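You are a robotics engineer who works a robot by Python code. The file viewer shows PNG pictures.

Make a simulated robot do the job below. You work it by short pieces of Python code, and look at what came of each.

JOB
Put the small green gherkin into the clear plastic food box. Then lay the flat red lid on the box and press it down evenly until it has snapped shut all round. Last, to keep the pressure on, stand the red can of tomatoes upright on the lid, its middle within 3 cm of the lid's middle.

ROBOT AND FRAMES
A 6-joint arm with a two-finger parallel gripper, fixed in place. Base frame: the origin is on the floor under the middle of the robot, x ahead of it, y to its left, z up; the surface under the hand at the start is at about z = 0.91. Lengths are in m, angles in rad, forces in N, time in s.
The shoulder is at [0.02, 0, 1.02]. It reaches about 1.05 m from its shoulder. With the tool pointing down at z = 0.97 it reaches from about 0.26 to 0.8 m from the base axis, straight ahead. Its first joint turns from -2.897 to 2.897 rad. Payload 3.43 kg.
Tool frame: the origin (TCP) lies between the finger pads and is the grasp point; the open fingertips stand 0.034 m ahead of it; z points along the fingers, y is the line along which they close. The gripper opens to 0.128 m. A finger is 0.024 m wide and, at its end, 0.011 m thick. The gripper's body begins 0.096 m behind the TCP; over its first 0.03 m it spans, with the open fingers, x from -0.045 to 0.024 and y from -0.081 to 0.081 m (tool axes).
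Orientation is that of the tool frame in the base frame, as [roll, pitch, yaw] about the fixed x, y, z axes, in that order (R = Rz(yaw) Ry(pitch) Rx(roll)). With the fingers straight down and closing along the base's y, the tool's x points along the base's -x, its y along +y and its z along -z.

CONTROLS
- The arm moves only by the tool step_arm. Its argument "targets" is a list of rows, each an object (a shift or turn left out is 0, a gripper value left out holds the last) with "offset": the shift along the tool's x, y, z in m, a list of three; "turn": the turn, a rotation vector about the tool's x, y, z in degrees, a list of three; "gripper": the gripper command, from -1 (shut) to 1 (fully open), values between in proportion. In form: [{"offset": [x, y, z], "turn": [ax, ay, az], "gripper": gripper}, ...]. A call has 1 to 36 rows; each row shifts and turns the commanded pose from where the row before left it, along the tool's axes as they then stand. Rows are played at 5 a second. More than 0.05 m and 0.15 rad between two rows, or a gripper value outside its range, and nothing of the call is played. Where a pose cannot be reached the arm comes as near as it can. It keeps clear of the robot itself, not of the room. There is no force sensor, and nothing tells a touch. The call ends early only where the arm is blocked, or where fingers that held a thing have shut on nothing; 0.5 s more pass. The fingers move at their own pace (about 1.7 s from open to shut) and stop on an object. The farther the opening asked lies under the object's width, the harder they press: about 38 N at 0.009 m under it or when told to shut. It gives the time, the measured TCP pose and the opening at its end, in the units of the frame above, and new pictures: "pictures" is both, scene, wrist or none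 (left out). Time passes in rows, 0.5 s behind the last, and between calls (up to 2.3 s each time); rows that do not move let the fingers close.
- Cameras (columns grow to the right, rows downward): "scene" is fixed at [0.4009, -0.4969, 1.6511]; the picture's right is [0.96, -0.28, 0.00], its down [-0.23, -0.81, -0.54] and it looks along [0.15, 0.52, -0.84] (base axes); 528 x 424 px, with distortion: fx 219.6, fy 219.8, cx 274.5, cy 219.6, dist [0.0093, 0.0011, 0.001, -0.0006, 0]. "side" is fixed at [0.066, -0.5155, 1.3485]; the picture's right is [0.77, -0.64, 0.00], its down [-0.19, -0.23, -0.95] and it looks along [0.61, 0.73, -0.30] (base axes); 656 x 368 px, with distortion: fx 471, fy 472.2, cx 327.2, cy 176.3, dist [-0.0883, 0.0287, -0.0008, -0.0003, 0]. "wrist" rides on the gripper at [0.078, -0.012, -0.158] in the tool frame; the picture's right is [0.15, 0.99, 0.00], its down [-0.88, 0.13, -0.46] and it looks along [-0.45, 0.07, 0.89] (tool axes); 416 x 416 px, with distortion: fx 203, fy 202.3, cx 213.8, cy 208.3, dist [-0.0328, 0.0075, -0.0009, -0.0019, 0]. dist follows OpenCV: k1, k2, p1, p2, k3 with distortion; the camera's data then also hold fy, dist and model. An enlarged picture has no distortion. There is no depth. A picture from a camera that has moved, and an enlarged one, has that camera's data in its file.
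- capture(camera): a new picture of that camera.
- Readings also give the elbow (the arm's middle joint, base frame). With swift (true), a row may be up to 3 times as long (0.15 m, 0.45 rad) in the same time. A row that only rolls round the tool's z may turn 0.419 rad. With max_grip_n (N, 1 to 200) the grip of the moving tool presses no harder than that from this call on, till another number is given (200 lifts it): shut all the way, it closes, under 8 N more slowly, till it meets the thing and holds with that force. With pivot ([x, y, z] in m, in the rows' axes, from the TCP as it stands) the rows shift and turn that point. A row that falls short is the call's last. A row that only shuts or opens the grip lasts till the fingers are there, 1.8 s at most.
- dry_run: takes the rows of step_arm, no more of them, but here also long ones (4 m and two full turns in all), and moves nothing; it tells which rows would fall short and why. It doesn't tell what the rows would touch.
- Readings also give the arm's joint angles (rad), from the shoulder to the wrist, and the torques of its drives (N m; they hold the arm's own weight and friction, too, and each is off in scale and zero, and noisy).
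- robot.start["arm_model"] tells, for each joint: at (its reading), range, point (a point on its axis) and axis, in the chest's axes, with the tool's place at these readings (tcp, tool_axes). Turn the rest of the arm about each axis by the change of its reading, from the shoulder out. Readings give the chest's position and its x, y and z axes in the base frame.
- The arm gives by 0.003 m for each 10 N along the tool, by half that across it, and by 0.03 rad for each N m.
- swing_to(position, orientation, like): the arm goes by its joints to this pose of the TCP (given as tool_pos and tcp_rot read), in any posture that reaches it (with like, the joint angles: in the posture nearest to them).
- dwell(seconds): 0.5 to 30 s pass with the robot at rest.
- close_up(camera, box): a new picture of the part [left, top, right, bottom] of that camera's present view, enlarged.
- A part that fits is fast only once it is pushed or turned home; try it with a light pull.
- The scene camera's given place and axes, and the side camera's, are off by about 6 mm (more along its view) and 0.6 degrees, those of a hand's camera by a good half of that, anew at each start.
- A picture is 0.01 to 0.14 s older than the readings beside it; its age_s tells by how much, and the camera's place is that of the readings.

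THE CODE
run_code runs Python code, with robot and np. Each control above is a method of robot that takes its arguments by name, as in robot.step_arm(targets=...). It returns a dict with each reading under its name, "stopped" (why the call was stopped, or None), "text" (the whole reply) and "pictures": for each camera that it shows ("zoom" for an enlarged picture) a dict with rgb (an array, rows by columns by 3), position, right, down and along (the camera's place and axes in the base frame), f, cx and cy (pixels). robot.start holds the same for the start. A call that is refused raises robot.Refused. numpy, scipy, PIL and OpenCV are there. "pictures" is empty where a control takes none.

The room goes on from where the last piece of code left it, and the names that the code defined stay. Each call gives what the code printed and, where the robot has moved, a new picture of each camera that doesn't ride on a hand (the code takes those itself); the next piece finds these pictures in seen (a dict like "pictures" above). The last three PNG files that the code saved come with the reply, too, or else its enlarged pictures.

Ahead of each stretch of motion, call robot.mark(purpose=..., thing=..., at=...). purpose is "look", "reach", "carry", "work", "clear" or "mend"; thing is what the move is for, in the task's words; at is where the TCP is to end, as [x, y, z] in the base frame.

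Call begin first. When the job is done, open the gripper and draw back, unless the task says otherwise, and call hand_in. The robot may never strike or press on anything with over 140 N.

Request:
begin()

```text
The code runs in /workdir/runs/start0.
time: 0.0
tool_pos: [0.4055, 0.2234, 1.2222]
tcp_rot: [3.14, 0.001, 3.141]
gripper_width: 0.1278
joint angles: [-0.524, 0.014, 0.0, 1.517, 0.002, 1.609, 0.524]
joint torques: [-0.29, -12.96, -0.29, -10.03, 0.09, -0.09, 0.2]
elbow: [0.0603, 0.0221, 1.4192]
chest position: [-0.0, 0.0001, 1.0181]
chest axes: [[1.0, -0.0002, -0.0002], [0.0002, 1.0, 0.0], [0.0002, 0.0, 1.0]]
at 0 s; pictures: scene, side
```

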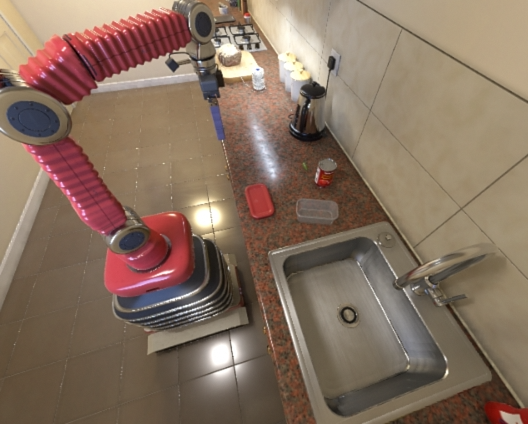

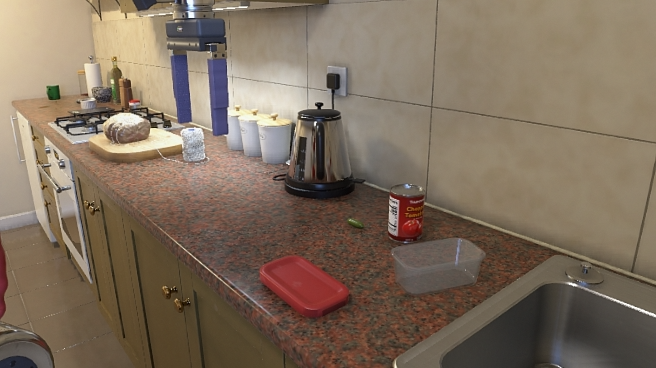

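```python
print(robot.start.keys())
print(robot.start['text'])
print(robot.start['arm_model'])
import PIL.Image as I
def sv(p,n): I.fromarray(p['rgb']).save(n)
r=robot.close_up(camera='side',box=[240,160,520,330]); zs=r['pictures']['zoom']; sv(zs,'zs.png'); print(r['text']); print({k:v for k,v in zs.items() if k!='rgb'}, zs['rgb'].shape)
r=robot.close_up(camera='scene',box=[235,140,355,236]); zc=r['pictures']['zoom']; sv(zc,'zc.png'); print({k:v for k,v in zc.items() if k!='rgb'}, zc['rgb'].shape)
r=robot.capture(camera='wrist'); w0=r['pictures']['wrist']; sv(w0,'w0.png'); print({k:v for k,v in w0.items() if k!='rgb'})
```

```text
dict_keys(['stopped', 'text', 'time', 'tool_pos', 'tcp_rot', 'gripper_width', 'joint angles', 'joint torques', 'elbow', 'chest position', 'chest axes', 'pictures', 'arm_model'])
time: 0.0
tool_pos: [0.4055, 0.2234, 1.2222]
tcp_rot: [3.14, 0.001, 3.141]
gripper_width: 0.1278
joint angles: [-0.524, 0.014, 0.0, 1.517, 0.002, 1.609, 0.524]
joint torques: [-0.29, -12.96, -0.29, -10.03, 0.09, -0.09, 0.2]
elbow: [0.0603, 0.0221, 1.4192]
chest position: [-0.0, 0.0001, 1.0181]
chest axes: [[1.0, -0.0002, -0.0002], [0.0002, 1.0, 0.0], [0.0002, 0.0, 1.0]]
{'at': [-0.52395, 0.01379, 0.0, 1.51652, 0.00087, 1.60972, 0.5236], 'range': [[-2.86234, 2.86234], [-1.46608, 2.05949], [0.0, 0.0], [0.03491, 2.56563], [-2.86234, 2.86234], [-2.00713, 2.00713], [-3.00197, 3.00197]], 'point': [[0.0198, 0.0, -0.1735], [0.0198, 0.0, 0.0015], [0.0212, 0.0008, 0.121], [0.0591, 0.0227, 0.3993], [0.1689, 0.0862, 0.4445], [0.4051, 0.2227, 0.4557], [0.4052, 0.2228, 0.3857]], 'axis': [[0.0002, 0.0, -1.0], [-0.5003, 0.8658, -0.0001], [0.0, 0.0, 0.0], [-0.5003, 0.8658, -0.0001], [0.8651, 0.4999, 0.0407], [-0.5004, 0.8658, 0.0008], [0.0011, 0.0016, -1.0]], 'slides': [False, False, False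, False, False, False, False], 'tcp': [0.4054, 0.2231, 0.2047], 'tool_axes': [[-1.0, -0.0004, -0.0011], [-0.0004, 1.0, 0.0016], [0.0011, 0.0016, -1.0]]}
2.15 times; it has an f, cx and cy of its own
{'position': array([ 0.066 , -0.5155,  1.3485]), 'right': array([ 0.771 , -0.6369,  0.    ]), 'down': array([-0.1936, -0.2343, -0.9527]), 'along': array([ 0.6068,  0.7345, -0.3039]), 'f': 1012.5, 'cx': 210.4, 'cy': 35.1, 'age_s': 0.053} (373, 656, 3)
{'position': array([ 0.4009, -0.4969,  1.6511]), 'right': array([ 0.9614, -0.275 ,  0.    ]), 'down': array([-0.2307, -0.8066, -0.5443]), 'along': array([ 0.1497,  0.5233, -0.8389]), 'f': 966.8, 'cx': 173.6, 'cy': 351.3, 'age_s': 0.051} (425, 528, 3)
{'position': array([0.327 , 0.2119, 1.3804]), 'right': array([-1.468e-01,  9.892e-01,  9.000e-04]), 'down': array([0.8793, 0.1301, 0.4581]), 'along': array([ 0.453 ,  0.0681, -0.8889]), 'f': 203.0, 'cx': 213.8, 'cy': 208.3, 'fy': 202.3, 'dist': array([-0.0328,  0.0075, -0.0009, -0.0019,  0.    ]), 'model': 'radial', 'age_s': 0.034}
at 0 s; pictures: zs.png, zc.png, w0.png
```

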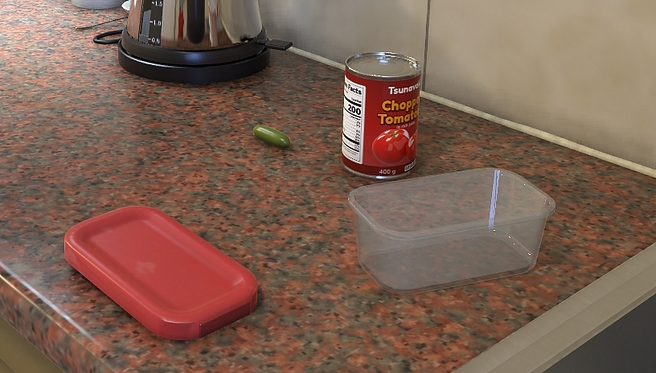

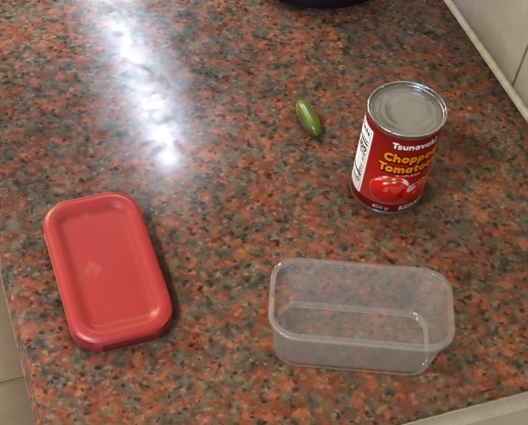

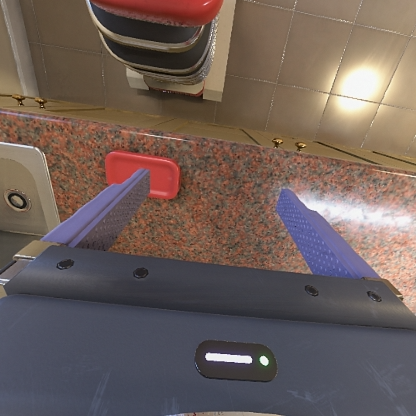

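```python
Z={}
def cu(cam,box,name):
    r=robot.close_up(camera=cam,box=box); p=r['pictures']['zoom']; Z[name]=p
    im=I.fromarray(p['rgb']); im=im.resize((im.width*2,im.height*2),I.BICUBIC); im.save(name+'.png')
    print(name,r['text'],p['f'],p['cx'],p['cy'],p['rgb'].shape); return p
cu('side',[382,228,502,300],'s_box')
cu('side',[247,248,367,320],'s_lid')
cu('scene',[284,184,350,237],'c_box')
```

```text
s_box 5.04 times; it has an f, cx and cy of its own 2373.3 -259.1 -260.6 (373, 656, 3)
s_lid 5.09 times; it has an f, cx and cy of its own 2395.9 431.9 -364.7 (373, 656, 3)
c_box 8.00 times; it has an f, cx and cy of its own 1756.2 -75.8 285.2 (425, 528, 3)
at 0 s; pictures: s_box.png, s_lid.png, c_box.png
```

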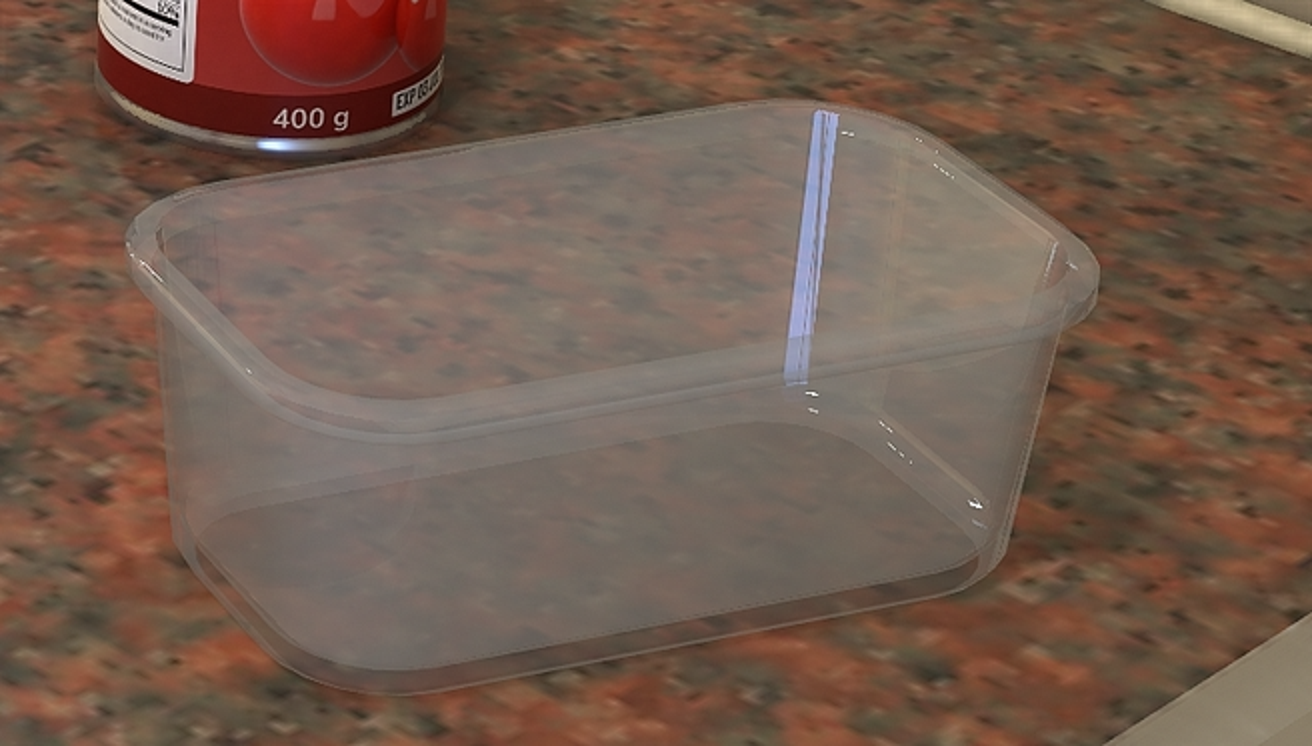

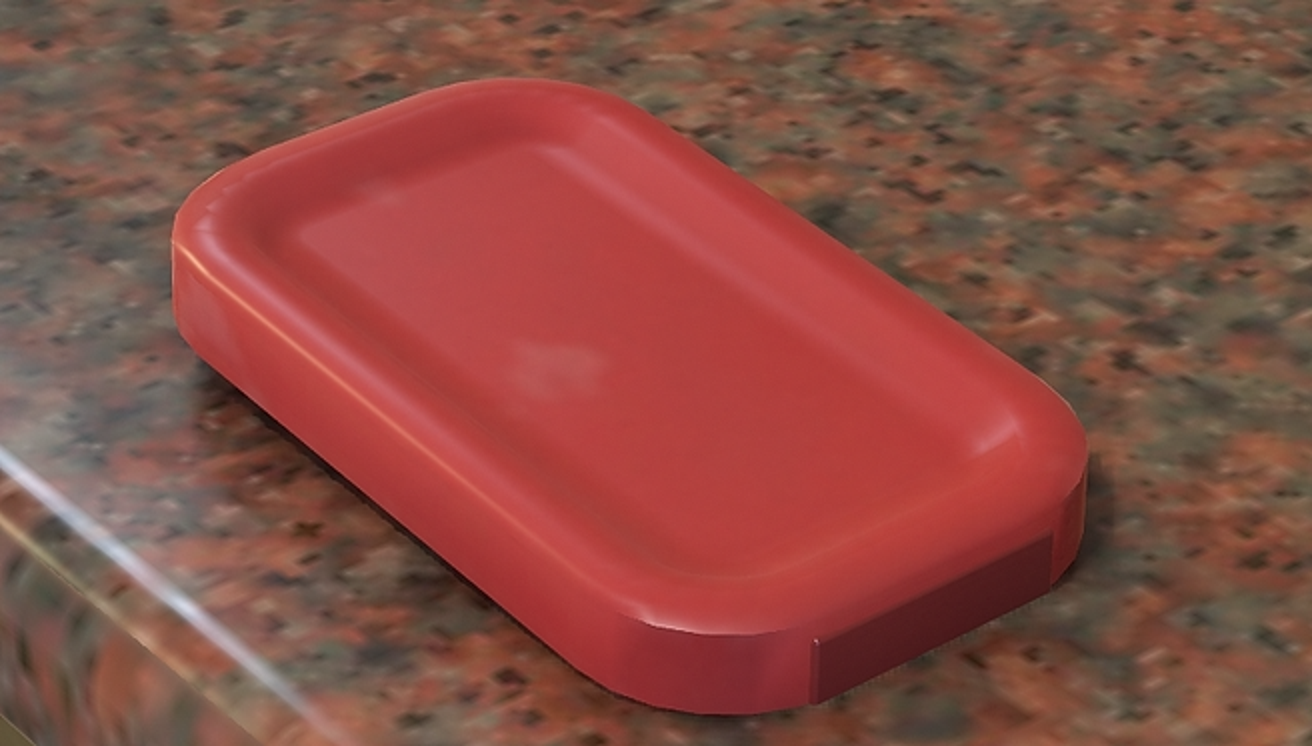

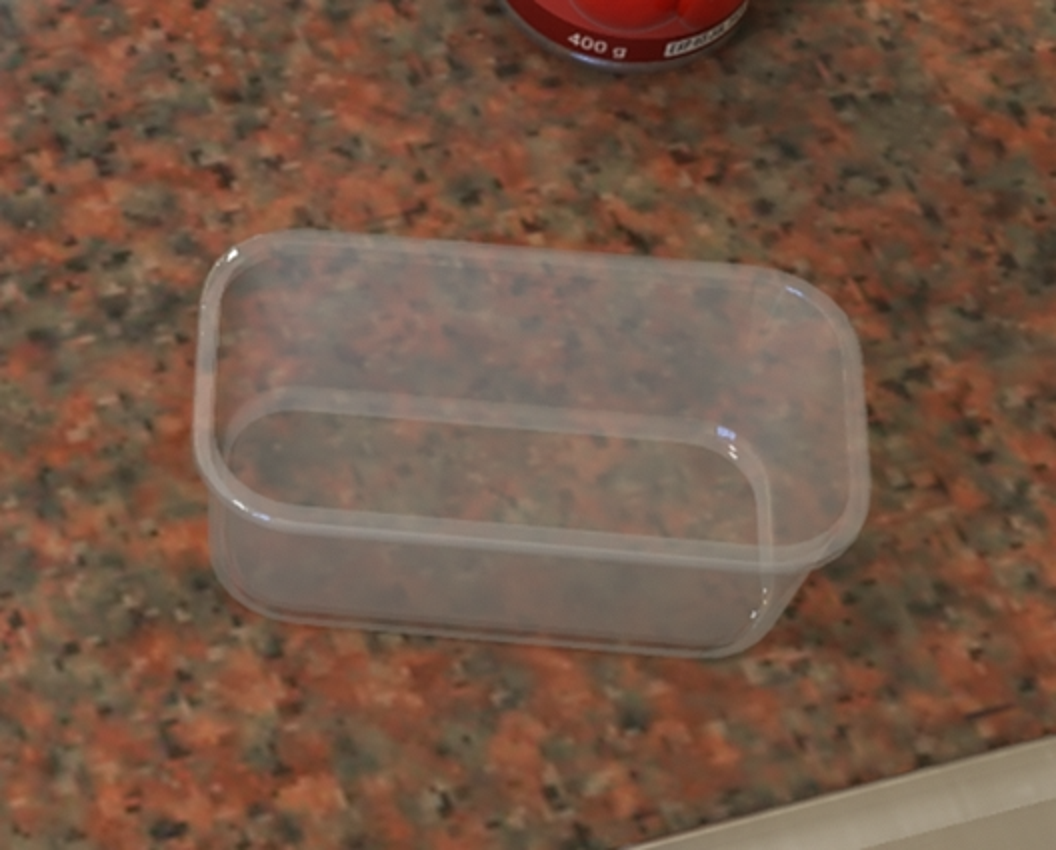

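```python
cu('scene',[228,174,294,227],'c_lid')
cu('scene',[288,148,354,201],'c_can')
cu('side',[335,178,455,250],'s_can')
```

```text
c_lid 8.01 times; it has an f, cx and cy of its own 1758.3 371.6 365.3 (425, 528, 3)
c_can 8.01 times; it has an f, cx and cy of its own 1758.3 -108.5 573.1 (425, 528, 3)
s_can 5.14 times; it has an f, cx and cy of its own 2421.9 -23.6 -8.6 (373, 656, 3)
at 0 s; pictures: c_lid.png, c_can.png, s_can.png
```

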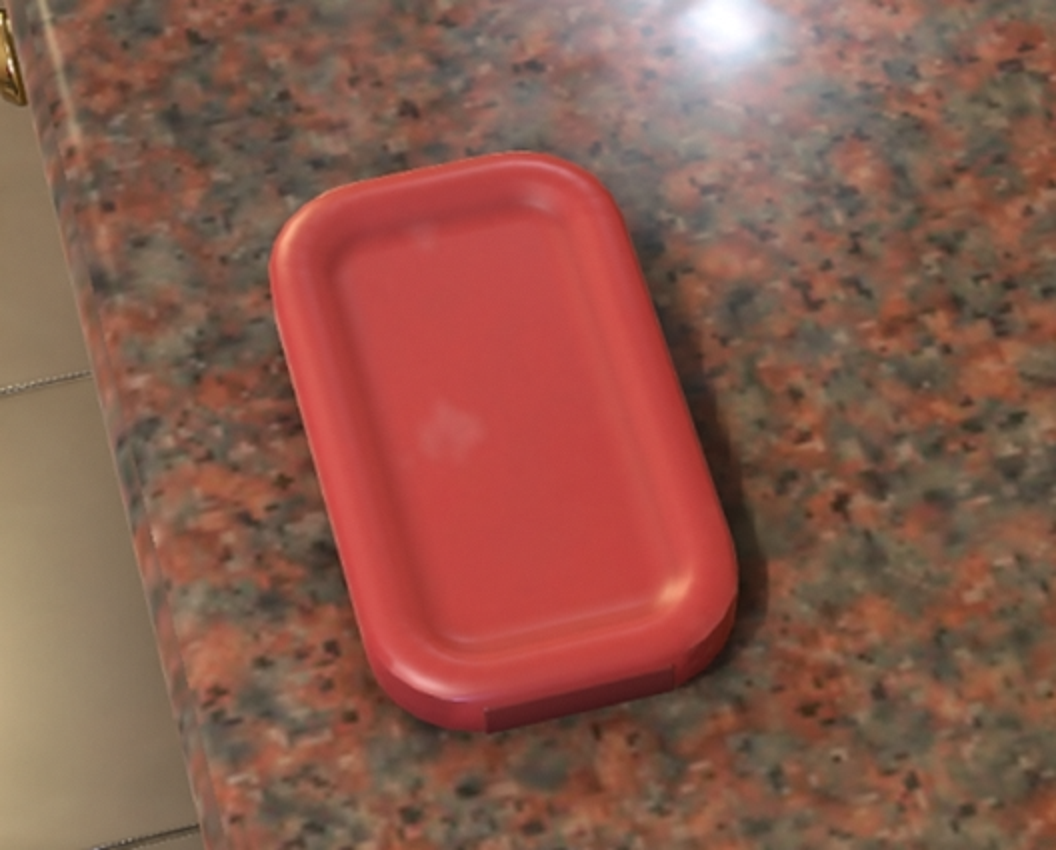

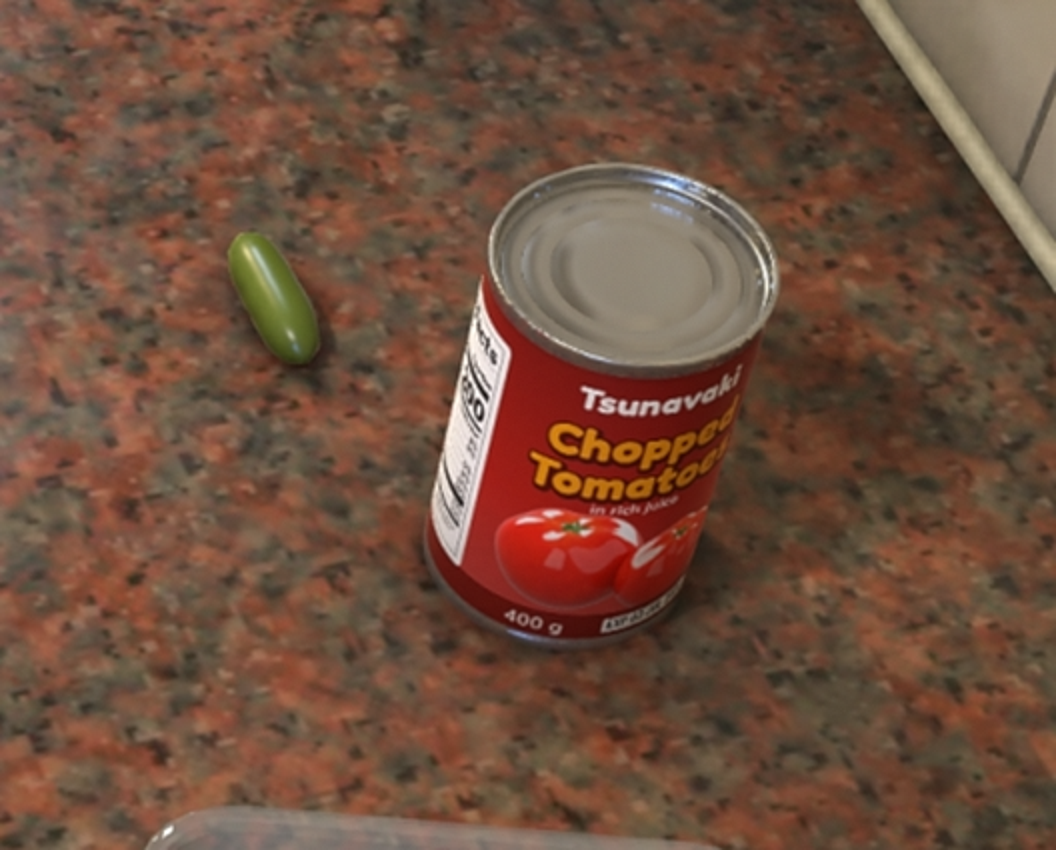

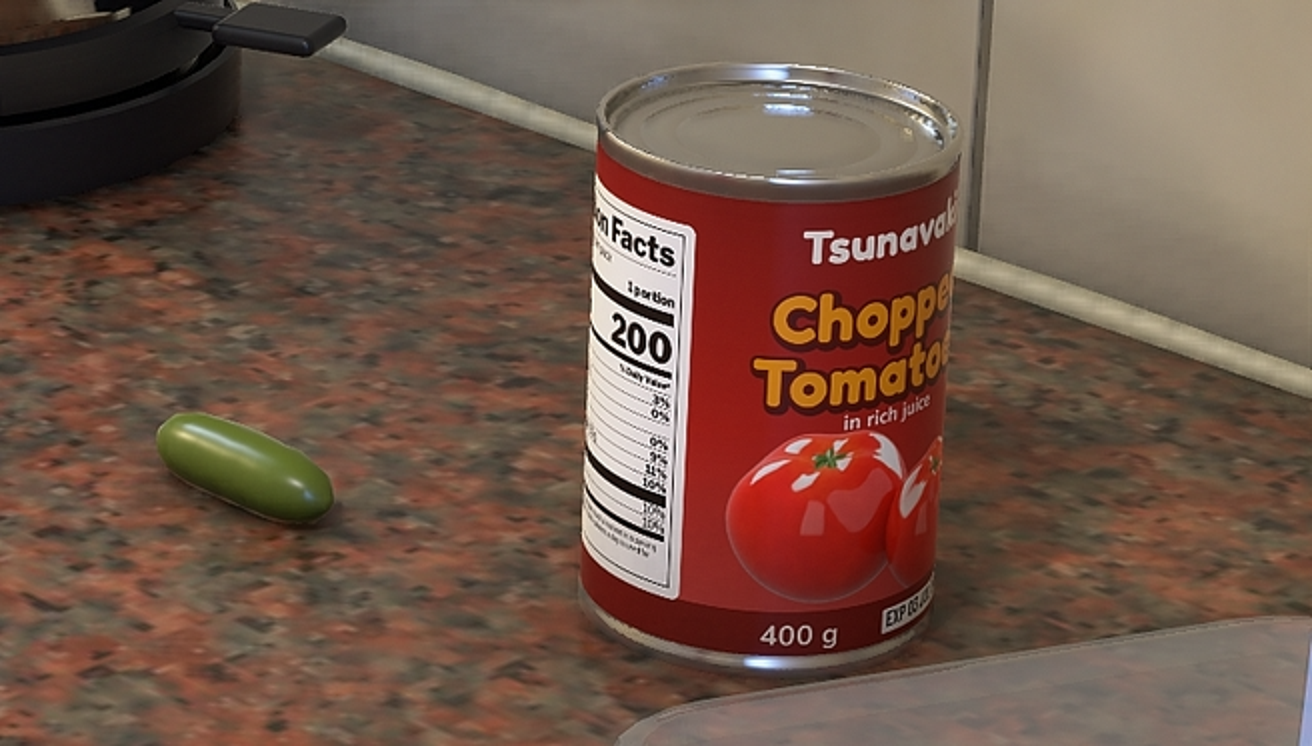

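```python
import cv2
from scipy.spatial.transform import Rotation as Rot
from scipy.optimize import least_squares
np.set_printoptions(precision=4,suppress=True,linewidth=150)
def camR(p):
    M=np.array([p['right'],p['down'],p['along']],float).T
    U,_,Vt=np.linalg.svd(M); return U@Vt
def Kd(p):
    K=np.array([[p['f'],0,p['cx']],[0,p.get('fy',p['f']),p['cy']],[0,0,1.]])
    return K,np.array(p.get('dist',np.zeros(5)),float)
def rays(p,uv):
    uv=np.array(uv,float).reshape(-1,1,2); K,d=Kd(p)
    n=cv2.undistortPoints(uv,K,d).reshape(-1,2)
    v=np.c_[n,np.ones(len(n))]@camR(p).T
    return v/np.linalg.norm(v,axis=1)[:,None]
def proj(p,X):
    X=np.array(X,float).reshape(-1,3); K,d=Kd(p)
    c=(X-p['position'])@camR(p)
    x=c[:,0]/c[:,2]; y=c[:,1]/c[:,2]; r2=x*x+y*y
    k=1+d[0]*r2+d[1]*r2**2+d[4]*r2**3
    xd=x*k+2*d[2]*x*y+d[3]*(r2+2*x*x); yd=y*k+d[2]*(r2+2*y*y)+2*d[3]*x*y
    return np.c_[K[0,0]*xd+K[0,2],K[1,1]*yd+K[1,2]]
def onz(p,uv,z):
    v=rays(p,uv); t=(z-p['position'][2])/v[:,2]; return p['position']+v*t[:,None]
def tri(obs):
    A=np.zeros((3,3));b=np.zeros(3);L=[]
    for p,uv in obs:
        v=rays(p,uv)[0]; P=np.eye(3)-np.outer(v,v); A+=P; b+=P@p['position']; L.append((P,p['position']))
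    X=np.linalg.solve(A,b); return X,[round(float(np.linalg.norm(P@(X-o))),4) for P,o in L]
h=lambda u,v:((u+.5)/2-.5,(v+.5)/2-.5)
print('gherkin',tri([(Z['c_can'],h(274,298)),(Z['s_can'],h(245,467))]))
print('g far',tri([(Z['c_can'],h(243,237)),(Z['s_can'],h(163,428))]))
print('g near',tri([(Z['c_can'],h(304,357)),(Z['s_can'],h(326,503))]))
print('can top',tri([(Z['c_can'],h(633,265)),(Z['s_can'],h(779,123))]))
print('lid tab bottom L',tri([(Z['c_lid'],h(487,733)),(Z['s_lid'],h(817,703))]))
print('lid tab top L',tri([(Z['c_lid'],h(487,709)),(Z['s_lid'],h(817,640))]))
print('lid tab bottom R',tri([(Z['c_lid'],h(674,688)),(Z['s_lid'],h(1051,590))]))
print('lid tab top R',tri([(Z['c_lid'],h(674,665)),(Z['s_lid'],h(1052,533))]))
print('lid spot',tri([(Z['c_lid'],h(451,433)),(Z['s_lid'],h(556,368))]))
print('box rim mid',tri([(Z['c_box'],h(533,392)),(Z['s_box'],h(615,255))]))
```

```text
gherkin (array([0.7534, 0.2118, 0.9154]), [0.0018, 0.0018])
g far (array([0.7531, 0.2385, 0.9161]), [0.0021, 0.0021])
g near (array([0.7533, 0.186 , 0.9157]), [0.0015, 0.0015])
can top (array([0.7974, 0.1003, 1.0171]), [0.002, 0.002])
lid tab bottom L (array([ 0.4707, -0.0154,  0.9085]), [0.001, 0.001])
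lid tab top L (array([ 0.4713, -0.0151,  0.9193]), [0.0013, 0.0013])
lid tab bottom R (array([ 0.5196, -0.0152,  0.9084]), [0.001, 0.001])
lid tab top R (array([ 0.5198, -0.0152,  0.9189]), [0.001, 0.001])
lid spot (array([0.4819, 0.0676, 0.9252]), [0.0016, 0.0016])
box rim mid (array([ 0.6944, -0.0659,  0.9679]), [0.0008, 0.0008])
at 0 s; pictures: none, as the robot has not moved
```

```python
def cuq(cam,box):
    return robot.close_up(camera=cam,box=box)['pictures']['zoom']
def ortho(p,x0,x1,y0,y1,z=0.91,res=0.001):
    xs=np.arange(x0,x1,res); ys=np.arange(y1,y0,-res)
    X,Y=np.meshgrid(xs,ys); P=np.c_[X.ravel(),Y.ravel(),np.full(X.size,z)]
    uv=proj(p,P).astype(np.float32)
    fr=((P-p['position'])@camR(p))[:,2]>0.02
    uv[~fr]=-100
    im=cv2.remap(p['rgb'],uv[:,0].reshape(X.shape),uv[:,1].reshape(X.shape),cv2.INTER_CUBIC,borderValue=0)
    H,W=p['rgb'].shape[:2]
    m=((uv[:,0]>1)&(uv[:,0]<W-2)&(uv[:,1]>1)&(uv[:,1]<H-2)).reshape(X.shape)
    return im,m
SC=[cuq('scene',[x,y,x+88,y+71]) for x,y in [(225,180),(295,175),(222,120),(280,120),(215,70)]]
SD=[cuq('side',[x,y,x+160,y+90]) for x,y in [(250,277),(390,250),(200,210),(320,200),(140,160),(400,200)]]
WR=[cuq('wrist',b) for b in [[40,110,180,250],[140,130,280,270],[276,140,416,280]]]
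def mosaic(L,*a,**k):
    out=None
    for p in L:
        im,m=ortho(p,*a,**k)
        if out is None: out=np.zeros_like(im)
        out[m]=im[m]
    return out
reg=(0.38,1.0,-0.22,0.6)
I.fromarray(np.hstack([mosaic(L,*reg) for L in (SC,SD,WR)])).save('o.png')
```

```text
at 0 s; pictures: o.png
```

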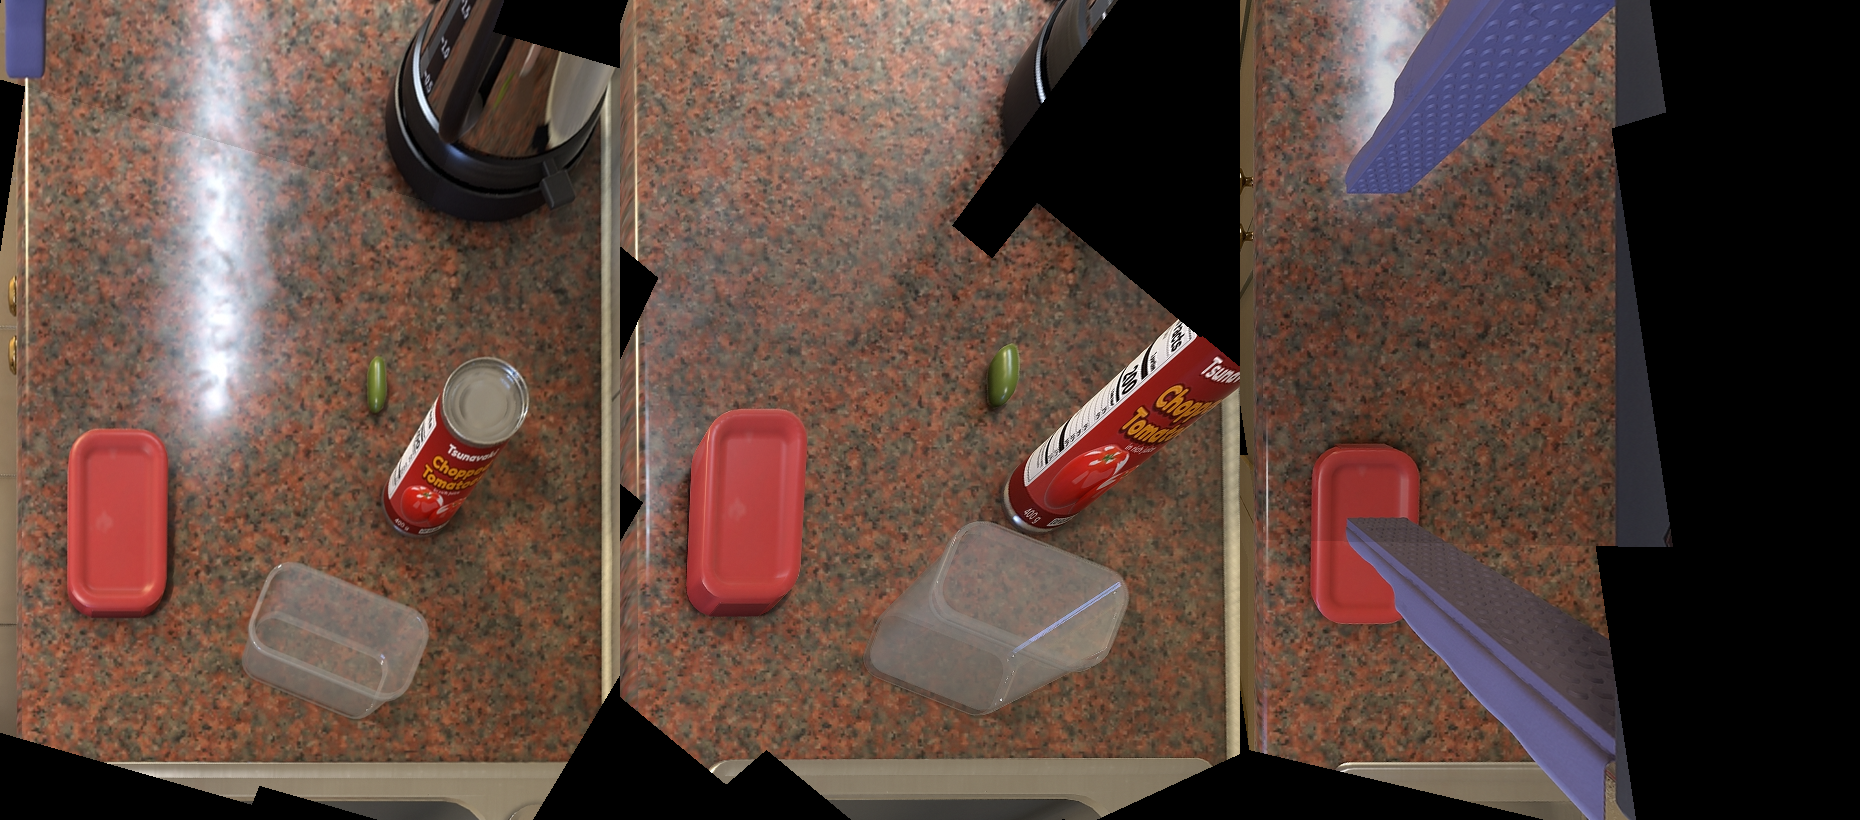

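```python
cu('side',[145,80,255,146],'s_f0')
cu('scene',[180,85,260,149],'c_f0')
cu('wrist',[110,100,320,310],'w_f0')
```

```text
s_f0 5.55 times; it has an f, cx and cy of its own 2613.5 1042.3 540.8 (373, 656, 3)
c_f0 6.62 times; it has an f, cx and cy of its own 1454.3 623.6 890.0 (425, 528, 3)
w_f0 1.94 times; it has an f, cx and cy of its own 393.5 204.7 214.1 (416, 416, 3)
at 0 s; pictures: s_f0.png, c_f0.png, w_f0.png
```

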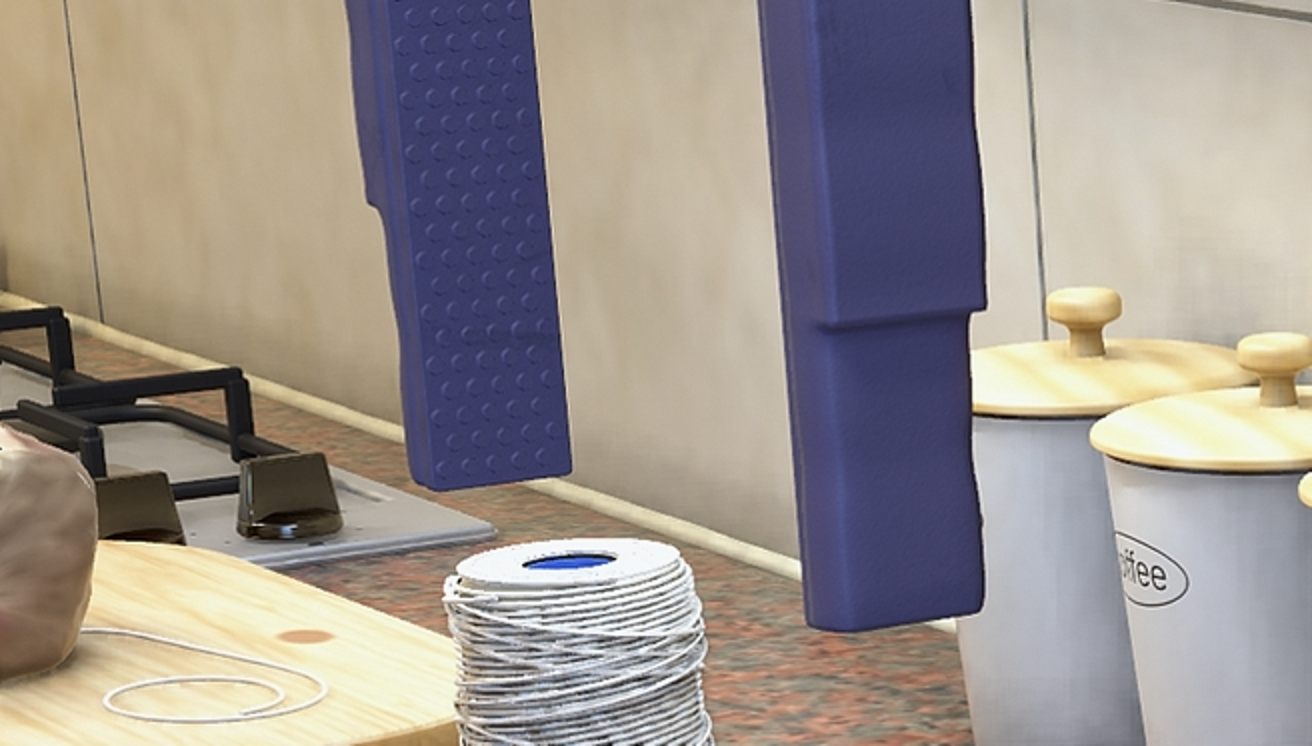

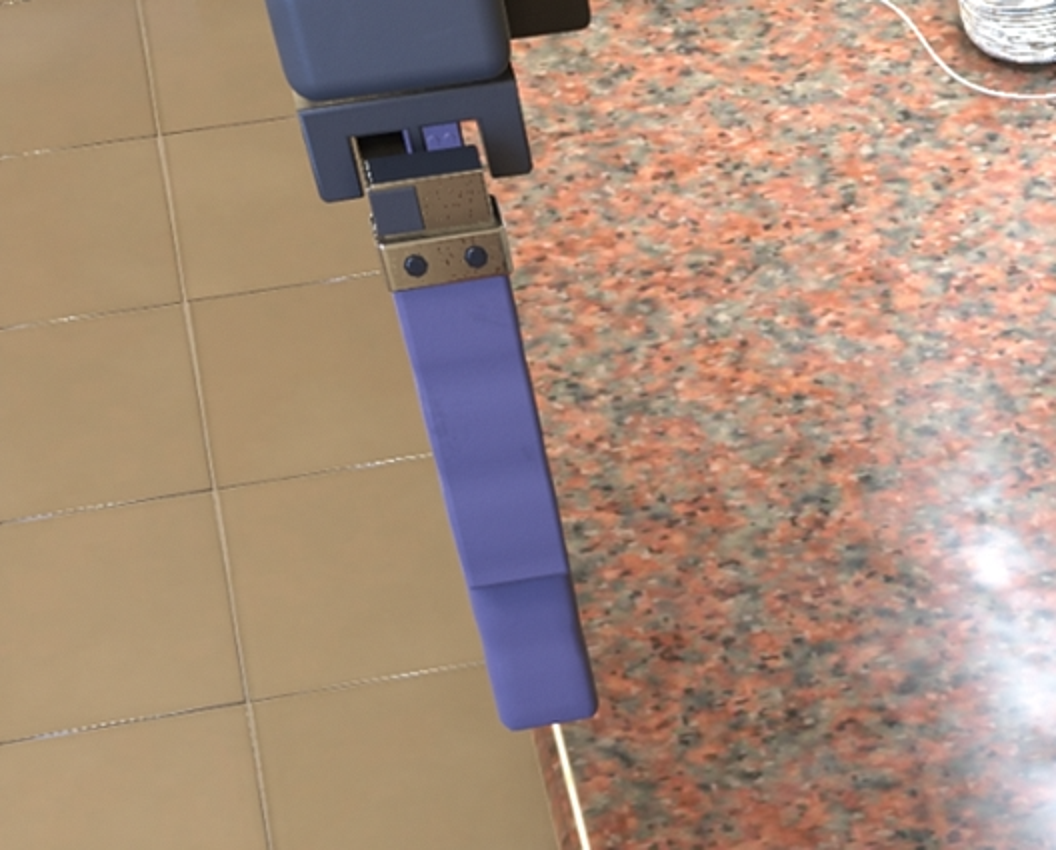

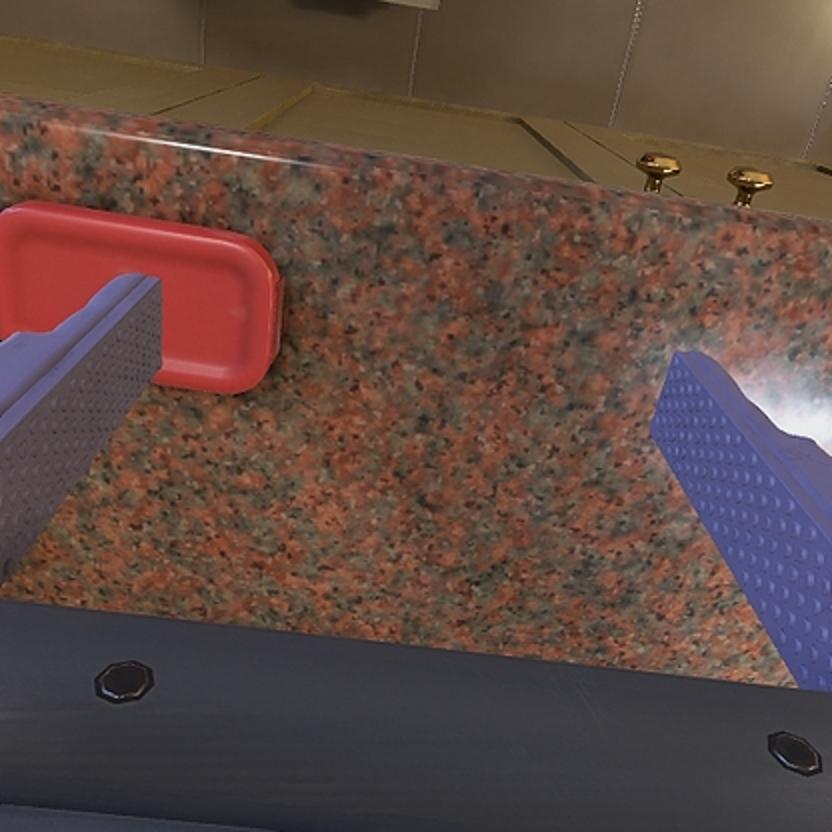

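```python
def pose(r): return np.array(r['tool_pos'],float), Rot.from_euler('xyz',r['tcp_rot']).as_matrix()
P0,R0=pose(robot.start)
CI={'scene':0,'side':1,'wrist':2}
# views: group name -> (camera, list of pics, wrist pose index or None)
G={'scene':('scene',SC,None),'side':('side',SD,None),'w0':('wrist',WR,0)}
NW=12
par=np.zeros(19+6*NW); par[18]=0.91
def corr(p,cam,wi=None,x=None):
    x=par if x is None else x
    d=x[6*CI[cam]:6*CI[cam]+6]; R=camR(p); q=dict(p)
    pos=p['position']+R@d[:3]; R=R@Rot.from_rotvec(d[3:]).as_matrix()
    if wi is not None:
        e=x[19+6*wi:25+6*wi]; pos=pos+e[:3]; R=Rot.from_rotvec(e[3:]).as_matrix()@R
    q['position']=pos; q['right'],q['down'],q['along']=R.T
    return q
def feat(im):
    f=im.astype(np.float32); g=np.log(f+8)
    a=g[...,0]-g[...,1]; b=g.mean(2)
    out=[]
    for c in (a*1.5,b):
        out.append(cv2.GaussianBlur(c,(0,0),1.0)-cv2.GaussianBlur(c,(0,0),7))
    return np.dstack(out)
def match(ga,gb,reg=(0.42,0.98,-0.16,0.6),hw=16,s=14,step=20,thr=0.7):
    out=[]; z=par[18]
    A=[corr(p,G[ga][0],G[ga][2]) for p in G[ga][1]]; B=[corr(p,G[gb][0],G[gb][2]) for p in G[gb][1]]
    ia=mosaic(A,*reg,z=z); ib=mosaic(B,*reg,z=z); fa,fb=feat(ia),feat(ib)
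    H,W=ia.shape[:2]; XA=[];XB=[]
    for r in range(hw+s,H-hw-s,step):
        for c in range(hw+s,W-hw-s,step):
            if (ia[r-hw:r+hw+1,c-hw:c+hw+1].sum(2)==0).any() or (ib[r-hw-4:r+hw+5,c-hw-4:c+hw+5].sum(2)==0).any(): continue
            m=cv2.matchTemplate(fb[r-hw-s:r+hw+s+1,c-hw-s:c+hw+s+1],fa[r-hw:r+hw+1,c-hw:c+hw+1],cv2.TM_CCOEFF_NORMED)
            _,mx,_,(u,v)=cv2.minMaxLoc(m)
            if mx<thr or u in(0,2*s) or v in (0,2*s): continue
            du=(m[v,u-1]-m[v,u+1])/(2*(m[v,u-1]-2*mx+m[v,u+1])); dv=(m[v-1,u]-m[v+1,u])/(2*(m[v-1,u]-2*mx+m[v+1,u]))
            XA.append([reg[0]+c*.001,reg[3]-r*.001,z]); XB.append([reg[0]+(c+u+du-s)*.001,reg[3]-(r+v+dv-s)*.001,z])
    XA=np.array(XA);XB=np.array(XB)
    na=(XA-A[0]['position'])@camR(A[0]); nb=(XB-B[0]['position'])@camR(B[0])
    print(ga,gb,len(XA),'median shift',np.median(XB-XA,0))
    return (ga,gb,na,nb)
M=[match('scene','side'),match('scene','w0'),match('side','w0')]
w=robot.start['gripper_width']/2
T=lambda v,P=P0,R=R0:P+R@np.array(v)
FO=[(Z['s_f0'],'side',None,T([0,w,0.034]),h(503,484)),
    (Z['s_f0'],'side',None,T([0.012,-w,0.034]),h(806,627)),
    (Z['c_f0'],'scene',None,T([0,-w-0.008,0.034]),h(552,724)),
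    (Z['w_f0'],'wrist',None,T([0,w,0.034]),h(663,392)),
    (Z['w_f0'],'wrist',None,T([0,-w,0.034]),h(162,322))]
for p,c,wi,X,uv in FO:
    d=np.linalg.norm(X-p['position']); print(c,(proj(p,X)[0]-uv)/p['f']*d)
def resid(x):
    out=[]
    C={g:corr(v[1][0],v[0],v[2],x) for g,v in G.items()}
    def pl(g,n):
        v=n@camR(C[g]).T; o=C[g]['position']; return (o+v*((x[18]-o[2])/v[:,2])[:,None])[:,:2]
    for ga,gb,na,nb in M:
        e=(pl(ga,na)-pl(gb,nb))/0.0005
        n=np.linalg.norm(e,axis=1)[:,None]+1e-9
        out.append((e/n*np.sqrt(np.log1p(n**2))).ravel())
    for p,c,wi,X,uv in FO:
        d=np.linalg.norm(X-p['position']); out.append((proj(corr(p,c,wi,x),X)[0]-uv)/p['f']*d/0.001)
    sig=np.r_[[.004,.004,.007],[.007]*3,[.004,.004,.007],[.007]*3,[.0025,.0025,.004],[.004]*3]
    out.append(x[:18]/sig); out.append([(x[18]-0.91)/0.005])
    out.append(x[19:]/np.tile([.0006]*3+[.002]*3,NW))
    return np.concatenate(out)
def solve():
    global par
    s=least_squares(resid,par,x_scale=0.003); par=s.x
    cov=np.linalg.inv(s.jac.T@s.jac)
    print('cost',s.cost,'z',par[18],'+-',np.sqrt(cov[18,18])); print(par[:18].reshape(3,6)); 
    n=max(v[2] for v in G.values() if v[2] is not None)+1
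    print(par[19:19+6*n].reshape(-1,6))
    k=0
    for ga,gb,na,nb in M:
        print(ga,gb,'med mm',round(float(np.median(np.abs(s.fun[k:k+2*len(na)]))*0.5),3)); k+=2*len(na)
    print('finger res mm',s.fun[k:k+2*len(FO)])
solve()
M=[match('scene','side',s=5),match('scene','w0',s=5),match('side','w0',s=5)]
solve()
```

```text
scene side 491 median shift [-0.0027  0.002   0.    ]
scene w0 244 median shift [0.0063 0.0079 0.    ]
side w0 263 median shift [0.0094 0.0067 0.    ]
side [ 0.0063 -0.0048]
side [ 0.0046 -0.0041]
scene [ 0.0003 -0.0082]
wrist [-0.0053  0.0008]
wrist [0.0005 0.0017]
cost 121.67412168396297 z 0.9136551321302956 +- 0.0014680942605610349
[[-0.0009 -0.0044 -0.0024  0.0022  0.0033 -0.0018]
 [ 0.0013 -0.0012  0.0067  0.004   0.0021  0.0038]
 [-0.0017  0.0009  0.0065  0.0015 -0.0016  0.001 ]]
[[-0.      0.0001  0.0001  0.0002  0.0005 -0.0003]]
scene side med mm 0.06
scene w0 med mm 0.062
side w0 med mm 0.05
finger res mm [ 0.5498  0.1366 -0.3725  0.2237 -0.1667 -0.9271 -0.9838 -0.2     0.4906  0.2533]
scene side 527 median shift [0. 0. 0.]
scene w0 315 median shift [-0. -0.  0.]
side w0 322 median shift [0. 0. 0.]
cost 72.57254211739402 z 0.91349242486808 +- 0.0014651275233439306
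[[-0.0009 -0.0044 -0.0027  0.0022  0.0035 -0.0018]
 [ 0.0013 -0.0011  0.0064  0.004   0.0022  0.0038]
 [-0.0018  0.0009  0.0065  0.0016 -0.0014  0.001 ]]
[[ 0.      0.0001  0.0001  0.0002  0.0005 -0.0003]]
scene side med mm 0.054
scene w0 med mm 0.054
side w0 med mm 0.033
finger res mm [ 0.5794  0.1052 -0.347   0.1899 -0.166  -0.8967 -0.9821 -0.2282  0.5144  0.2237]
at 0 s; pictures: none, as the robot has not moved
```

```python
def C(n): return corr(Z[n],{'s':'side','c':'scene','w':'wrist'}[n[0]],Z[n].get('wi'))
print('gherkin',tri([(C('c_can'),h(274,298)),(C('s_can'),h(245,467))]))
print('g far',tri([(C('c_can'),h(243,237)),(C('s_can'),h(163,428))]))
print('g near',tri([(C('c_can'),h(304,357)),(C('s_can'),h(326,503))]))
print('can top',tri([(C('c_can'),h(633,265)),(C('s_can'),h(779,123))]))
print('lid tab bottom L',tri([(C('c_lid'),h(487,733)),(C('s_lid'),h(817,703))]))
print('lid tab top L',tri([(C('c_lid'),h(487,709)),(C('s_lid'),h(817,640))]))
print('lid tab bottom R',tri([(C('c_lid'),h(674,688)),(C('s_lid'),h(1051,590))]))
print('lid spot',tri([(C('c_lid'),h(451,433)),(C('s_lid'),h(556,368))]))
print('box rim mid',tri([(C('c_box'),h(533,392)),(C('s_box'),h(615,255))]))
rg=(0.59,0.80,-0.155,0.03)
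I.fromarray(np.hstack([ortho(C(n),*rg,z=0.973,res=0.00025)[0] for n in ('c_box','s_box')])).save('o.png')
rg=(0.71,0.79,0.17,0.26)
a=np.hstack([ortho(C(n),*rg,z=0.922,res=0.0002)[0] for n in ('c_can','s_can')]); I.fromarray(a).save('o2.png')
```

```text
gherkin (array([0.7578, 0.2145, 0.9207]), [0.0001, 0.0001])
g far (array([0.7574, 0.2409, 0.9216]), [0.0004, 0.0004])
g near (array([0.7578, 0.1888, 0.9207]), [0.0001, 0.0001])
can top (array([0.8024, 0.104 , 1.021 ]), [0.0002, 0.0002])
lid tab bottom L (array([ 0.4742, -0.0132,  0.9138]), [0.0, 0.0])
lid tab top L (array([ 0.4748, -0.0129,  0.9245]), [0.0003, 0.0003])
lid tab bottom R (array([ 0.5232, -0.0126,  0.9133]), [0.0, 0.0])
lid spot (array([0.4855, 0.0692, 0.9309]), [0.0004, 0.0004])
box rim mid (array([ 0.699 , -0.062 ,  0.9709]), [0.0004, 0.0004])
at 0 s; pictures: o.png, o2.png
```

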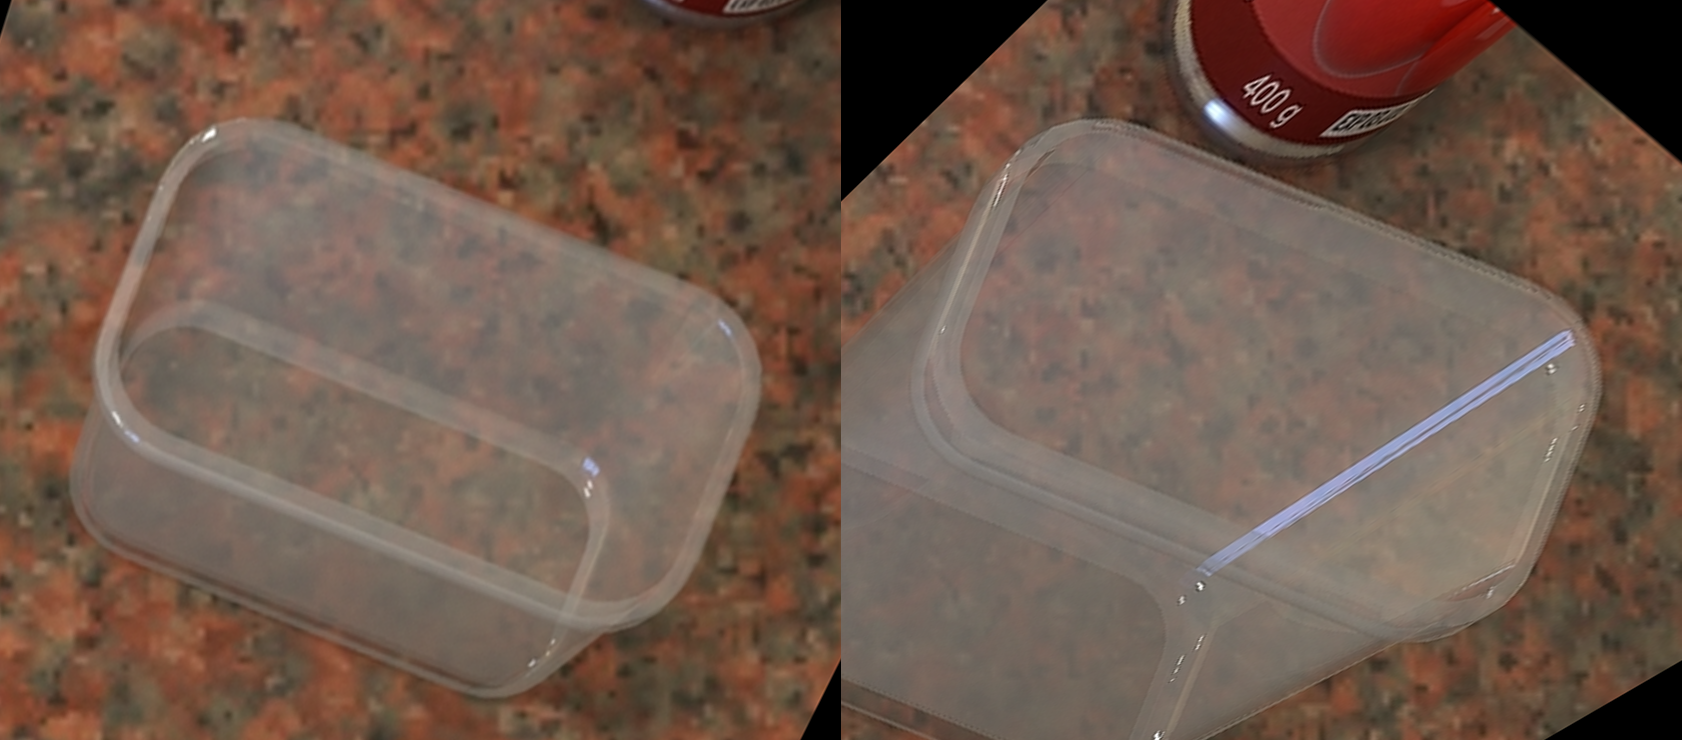

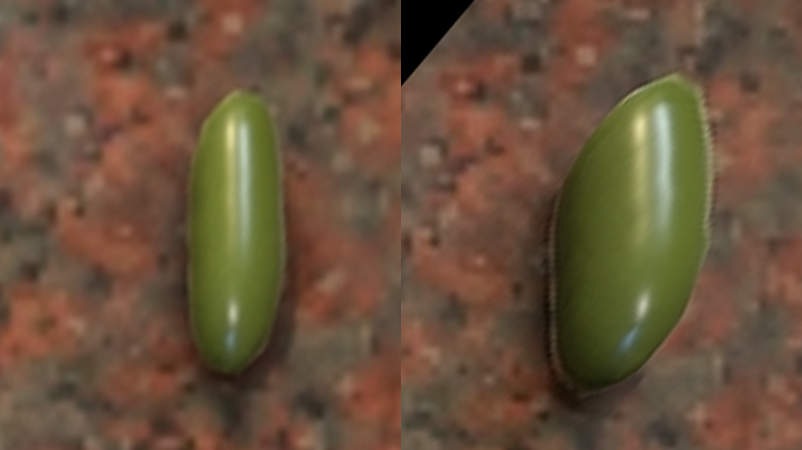

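```python
from scipy.interpolate import PchipInterpolator, CubicSpline
AM=robot.start['arm_model']; CH=np.array(robot.start['chest position'])
def fk(q,full=False):
    R=np.eye(3); t=np.zeros(3); ax=[];pt=[]
    for i in range(7):
        a=np.array(AM['axis'][i]); p=np.array(AM['point'][i])
        ax.append(R@a); pt.append(R@p+t+CH)
        if not a.any(): continue
        Ri=Rot.from_rotvec(a/np.linalg.norm(a)*(q[i]-AM['at'][i])).as_matrix()
        t=t+R@(p-Ri@p); R=R@Ri
    P=R@np.array(AM['tcp'])+t+CH; RR=R@np.array(AM['tool_axes']).T
    if full: return P,RR,np.array([np.r_[np.cross(a,P-p),a] for a,p in zip(ax,pt)]).T
    return P,RR
def ik(P,R,q):
    q=np.array(q,float)
    for _ in range(100):
        p,r,J=fk(q,True); e=np.r_[P-p,Rot.from_matrix(R@r.T).as_rotvec()]
        q+=J.T@np.linalg.solve(J@J.T+1e-5*np.eye(6),e)*0.7
    return q,np.linalg.norm(e)
def Rd(phi,lx=0,ly=0):
    """tool y at heading phi (deg); fingers lean toward +x by lx, toward +y by ly (deg)"""
    a=np.radians(phi); y=np.array([np.cos(a),np.sin(a),0]); z=np.array([0,0,-1.])
    return Rot.from_rotvec(np.radians([ly,-lx,0])).as_matrix()@np.c_[np.cross(y,z),y,z]
gv=lambda w:float(np.clip(2*w/0.128-1,-1,1))
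cmd=dict(s=np.r_[P0,90,0,0],P=P0.copy(),R=R0.copy())
def plan(wps,grip=None,vmax=0.042,wmax=0.13,ramp=2.0):
    S=np.array([cmd['s']]+[list(w) for w in wps],float)
    def cost(a,b): return max(np.linalg.norm(b[:3]-a[:3])/vmax,Rot.from_matrix(Rd(*a[3:]).T@Rd(*b[3:])).magnitude()/wmax,1e-6)
    u=np.r_[0,np.cumsum([cost(a,b) for a,b in zip(S,S[1:])])]
    f=PchipInterpolator(u,S); uu=np.linspace(0,u[-1],300); D=f(uu)
    L=np.r_[0,np.cumsum([cost(a,b) for a,b in zip(D,D[1:])])]
    n=1
    while True:
        k=np.arange(n)+.5; v=np.minimum(1,np.minimum(k,n-k)/ramp)
        if v.sum()>=L[-1]: break
        n+=1
    Q=f(np.interp(np.cumsum(v)/v.sum()*L[-1],L,uu))
    rows=[];P,R=cmd['P'],cmd['R']
    for i,s in enumerate(Q):
        R2=Rd(*s[3:]); row=dict(offset=(R.T@(s[:3]-P)).tolist(),turn=np.degrees(Rot.from_matrix(R.T@R2).as_rotvec()).tolist())
        if grip is not None:
            g=grip((i+1)/n,s) if callable(grip) else grip
            if g is not None: row['gripper']=gv(g)
        rows.append(row); P,R=s[:3],R2
    return rows,Q
last=robot.start
def show(r):
    P,R=pose(r); print('t',r['time'],'stopped',r['stopped'],'P',P,'err mm',(P-cmd['P'])*1000,'rot err deg',np.degrees(Rot.from_matrix(R@cmd['R'].T).as_rotvec()),'w',r['gripper_width']); print('  q',r['joint angles'],'tau',r['joint torques'])
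def go(pl,extra=[],**k):
    global last
    rows,Q=pl; r=robot.step_arm(targets=rows+extra,**k)
    cmd.update(s=Q[-1].copy(),P=Q[-1][:3].copy(),R=Rd(*Q[-1][3:])); last=r; show(r); return r
def chk(pl):
    rows,Q=pl; q=last['joint angles']
    for s in Q:
        q,e=ik(s[:3],Rd(*s[3:]),q); print(s,np.round(q,2),round(e,4))
    print(robot.dry_run(targets=rows)['text'])
pl=plan([[0.66,0.216,1.11,20,5,0],[0.752,0.214,1.015,0,7,0]],grip=lambda t,s:0.128-(0.128-0.055)*min(1,t*1.3))
chk(pl)
print(ik(np.array([0.7575,0.214,0.95]),Rd(0),[-0.28,1.1,0,.6,0,1.4,1.85]))
```

```text
[ 0.4111  0.2232  1.2221 88.1968  0.0998  0.    ] [-0.52  0.03  0.    1.5  -0.    1.61  0.55] 0.0
[ 0.4281  0.2226  1.2208 82.7877  0.4086  0.    ] [-0.5   0.06  0.    1.47 -0.    1.61  0.63] 0.0
[ 0.4515  0.2218  1.2167 75.5769  0.842   0.    ] [-0.48  0.11  0.    1.42 -0.01  1.6   0.73] 0.0
[ 0.4758  0.2211  1.2099 68.3676  1.3003  0.    ] [-0.46  0.16  0.    1.38 -0.01  1.58  0.83] 0.0
[ 0.5009  0.2203  1.2006 61.16    1.7835  0.    ] [-0.44  0.21  0.    1.34 -0.01  1.57  0.94] 0.0
[ 0.5268  0.2195  1.189  53.954   2.2914  0.    ] [-0.42  0.26  0.    1.29 -0.02  1.55  1.04] 0.0
[ 0.5536  0.2188  1.1753 46.7498  2.8235  0.    ] [-0.4   0.32  0.    1.25 -0.02  1.53  1.15] 0.0
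[ 0.5811  0.218   1.1596 39.5474  3.3792  0.    ] [-0.38  0.38  0.    1.2  -0.02  1.51  1.26] 0.0
[ 0.6095  0.2173  1.1424 32.3468  3.9578  0.    ] [-0.36  0.45  0.    1.14 -0.02  1.49  1.37] 0.0
[ 0.6387  0.2165  1.1238 25.1479  4.5581  0.    ] [-0.35  0.53  0.    1.07 -0.03  1.47  1.48] 0.0
[ 0.6687  0.2158  1.1038 17.951   5.1813  0.    ] [-0.33  0.61  0.    0.99 -0.03  1.46  1.59] 0.0
[ 0.6985  0.2151  1.0764 11.2398  5.8192  0.    ] [-0.32  0.69  0.    0.92 -0.03  1.44  1.7 ] 0.0
[0.7256 0.2145 1.046  5.4469 6.4149 0.    ] [-0.31  0.78  0.    0.84 -0.03  1.41  1.79] 0.0
[0.7454 0.2141 1.0227 1.3524 6.8533 0.    ] [-0.3   0.85  0.    0.78 -0.04  1.4   1.85] 0.0
[ 0.752  0.214  1.015 -0.     7.     0.   ] [-0.3   0.87  0.    0.76 -0.04  1.4   1.87] 0.0
every row is in reach
(array([-0.2822,  1.0462,  0.    ,  0.5837, -0.    ,  1.5119,  1.853 ]), np.float64(2.827165794631736e-16))
at 0 s; pictures: scene, side
```

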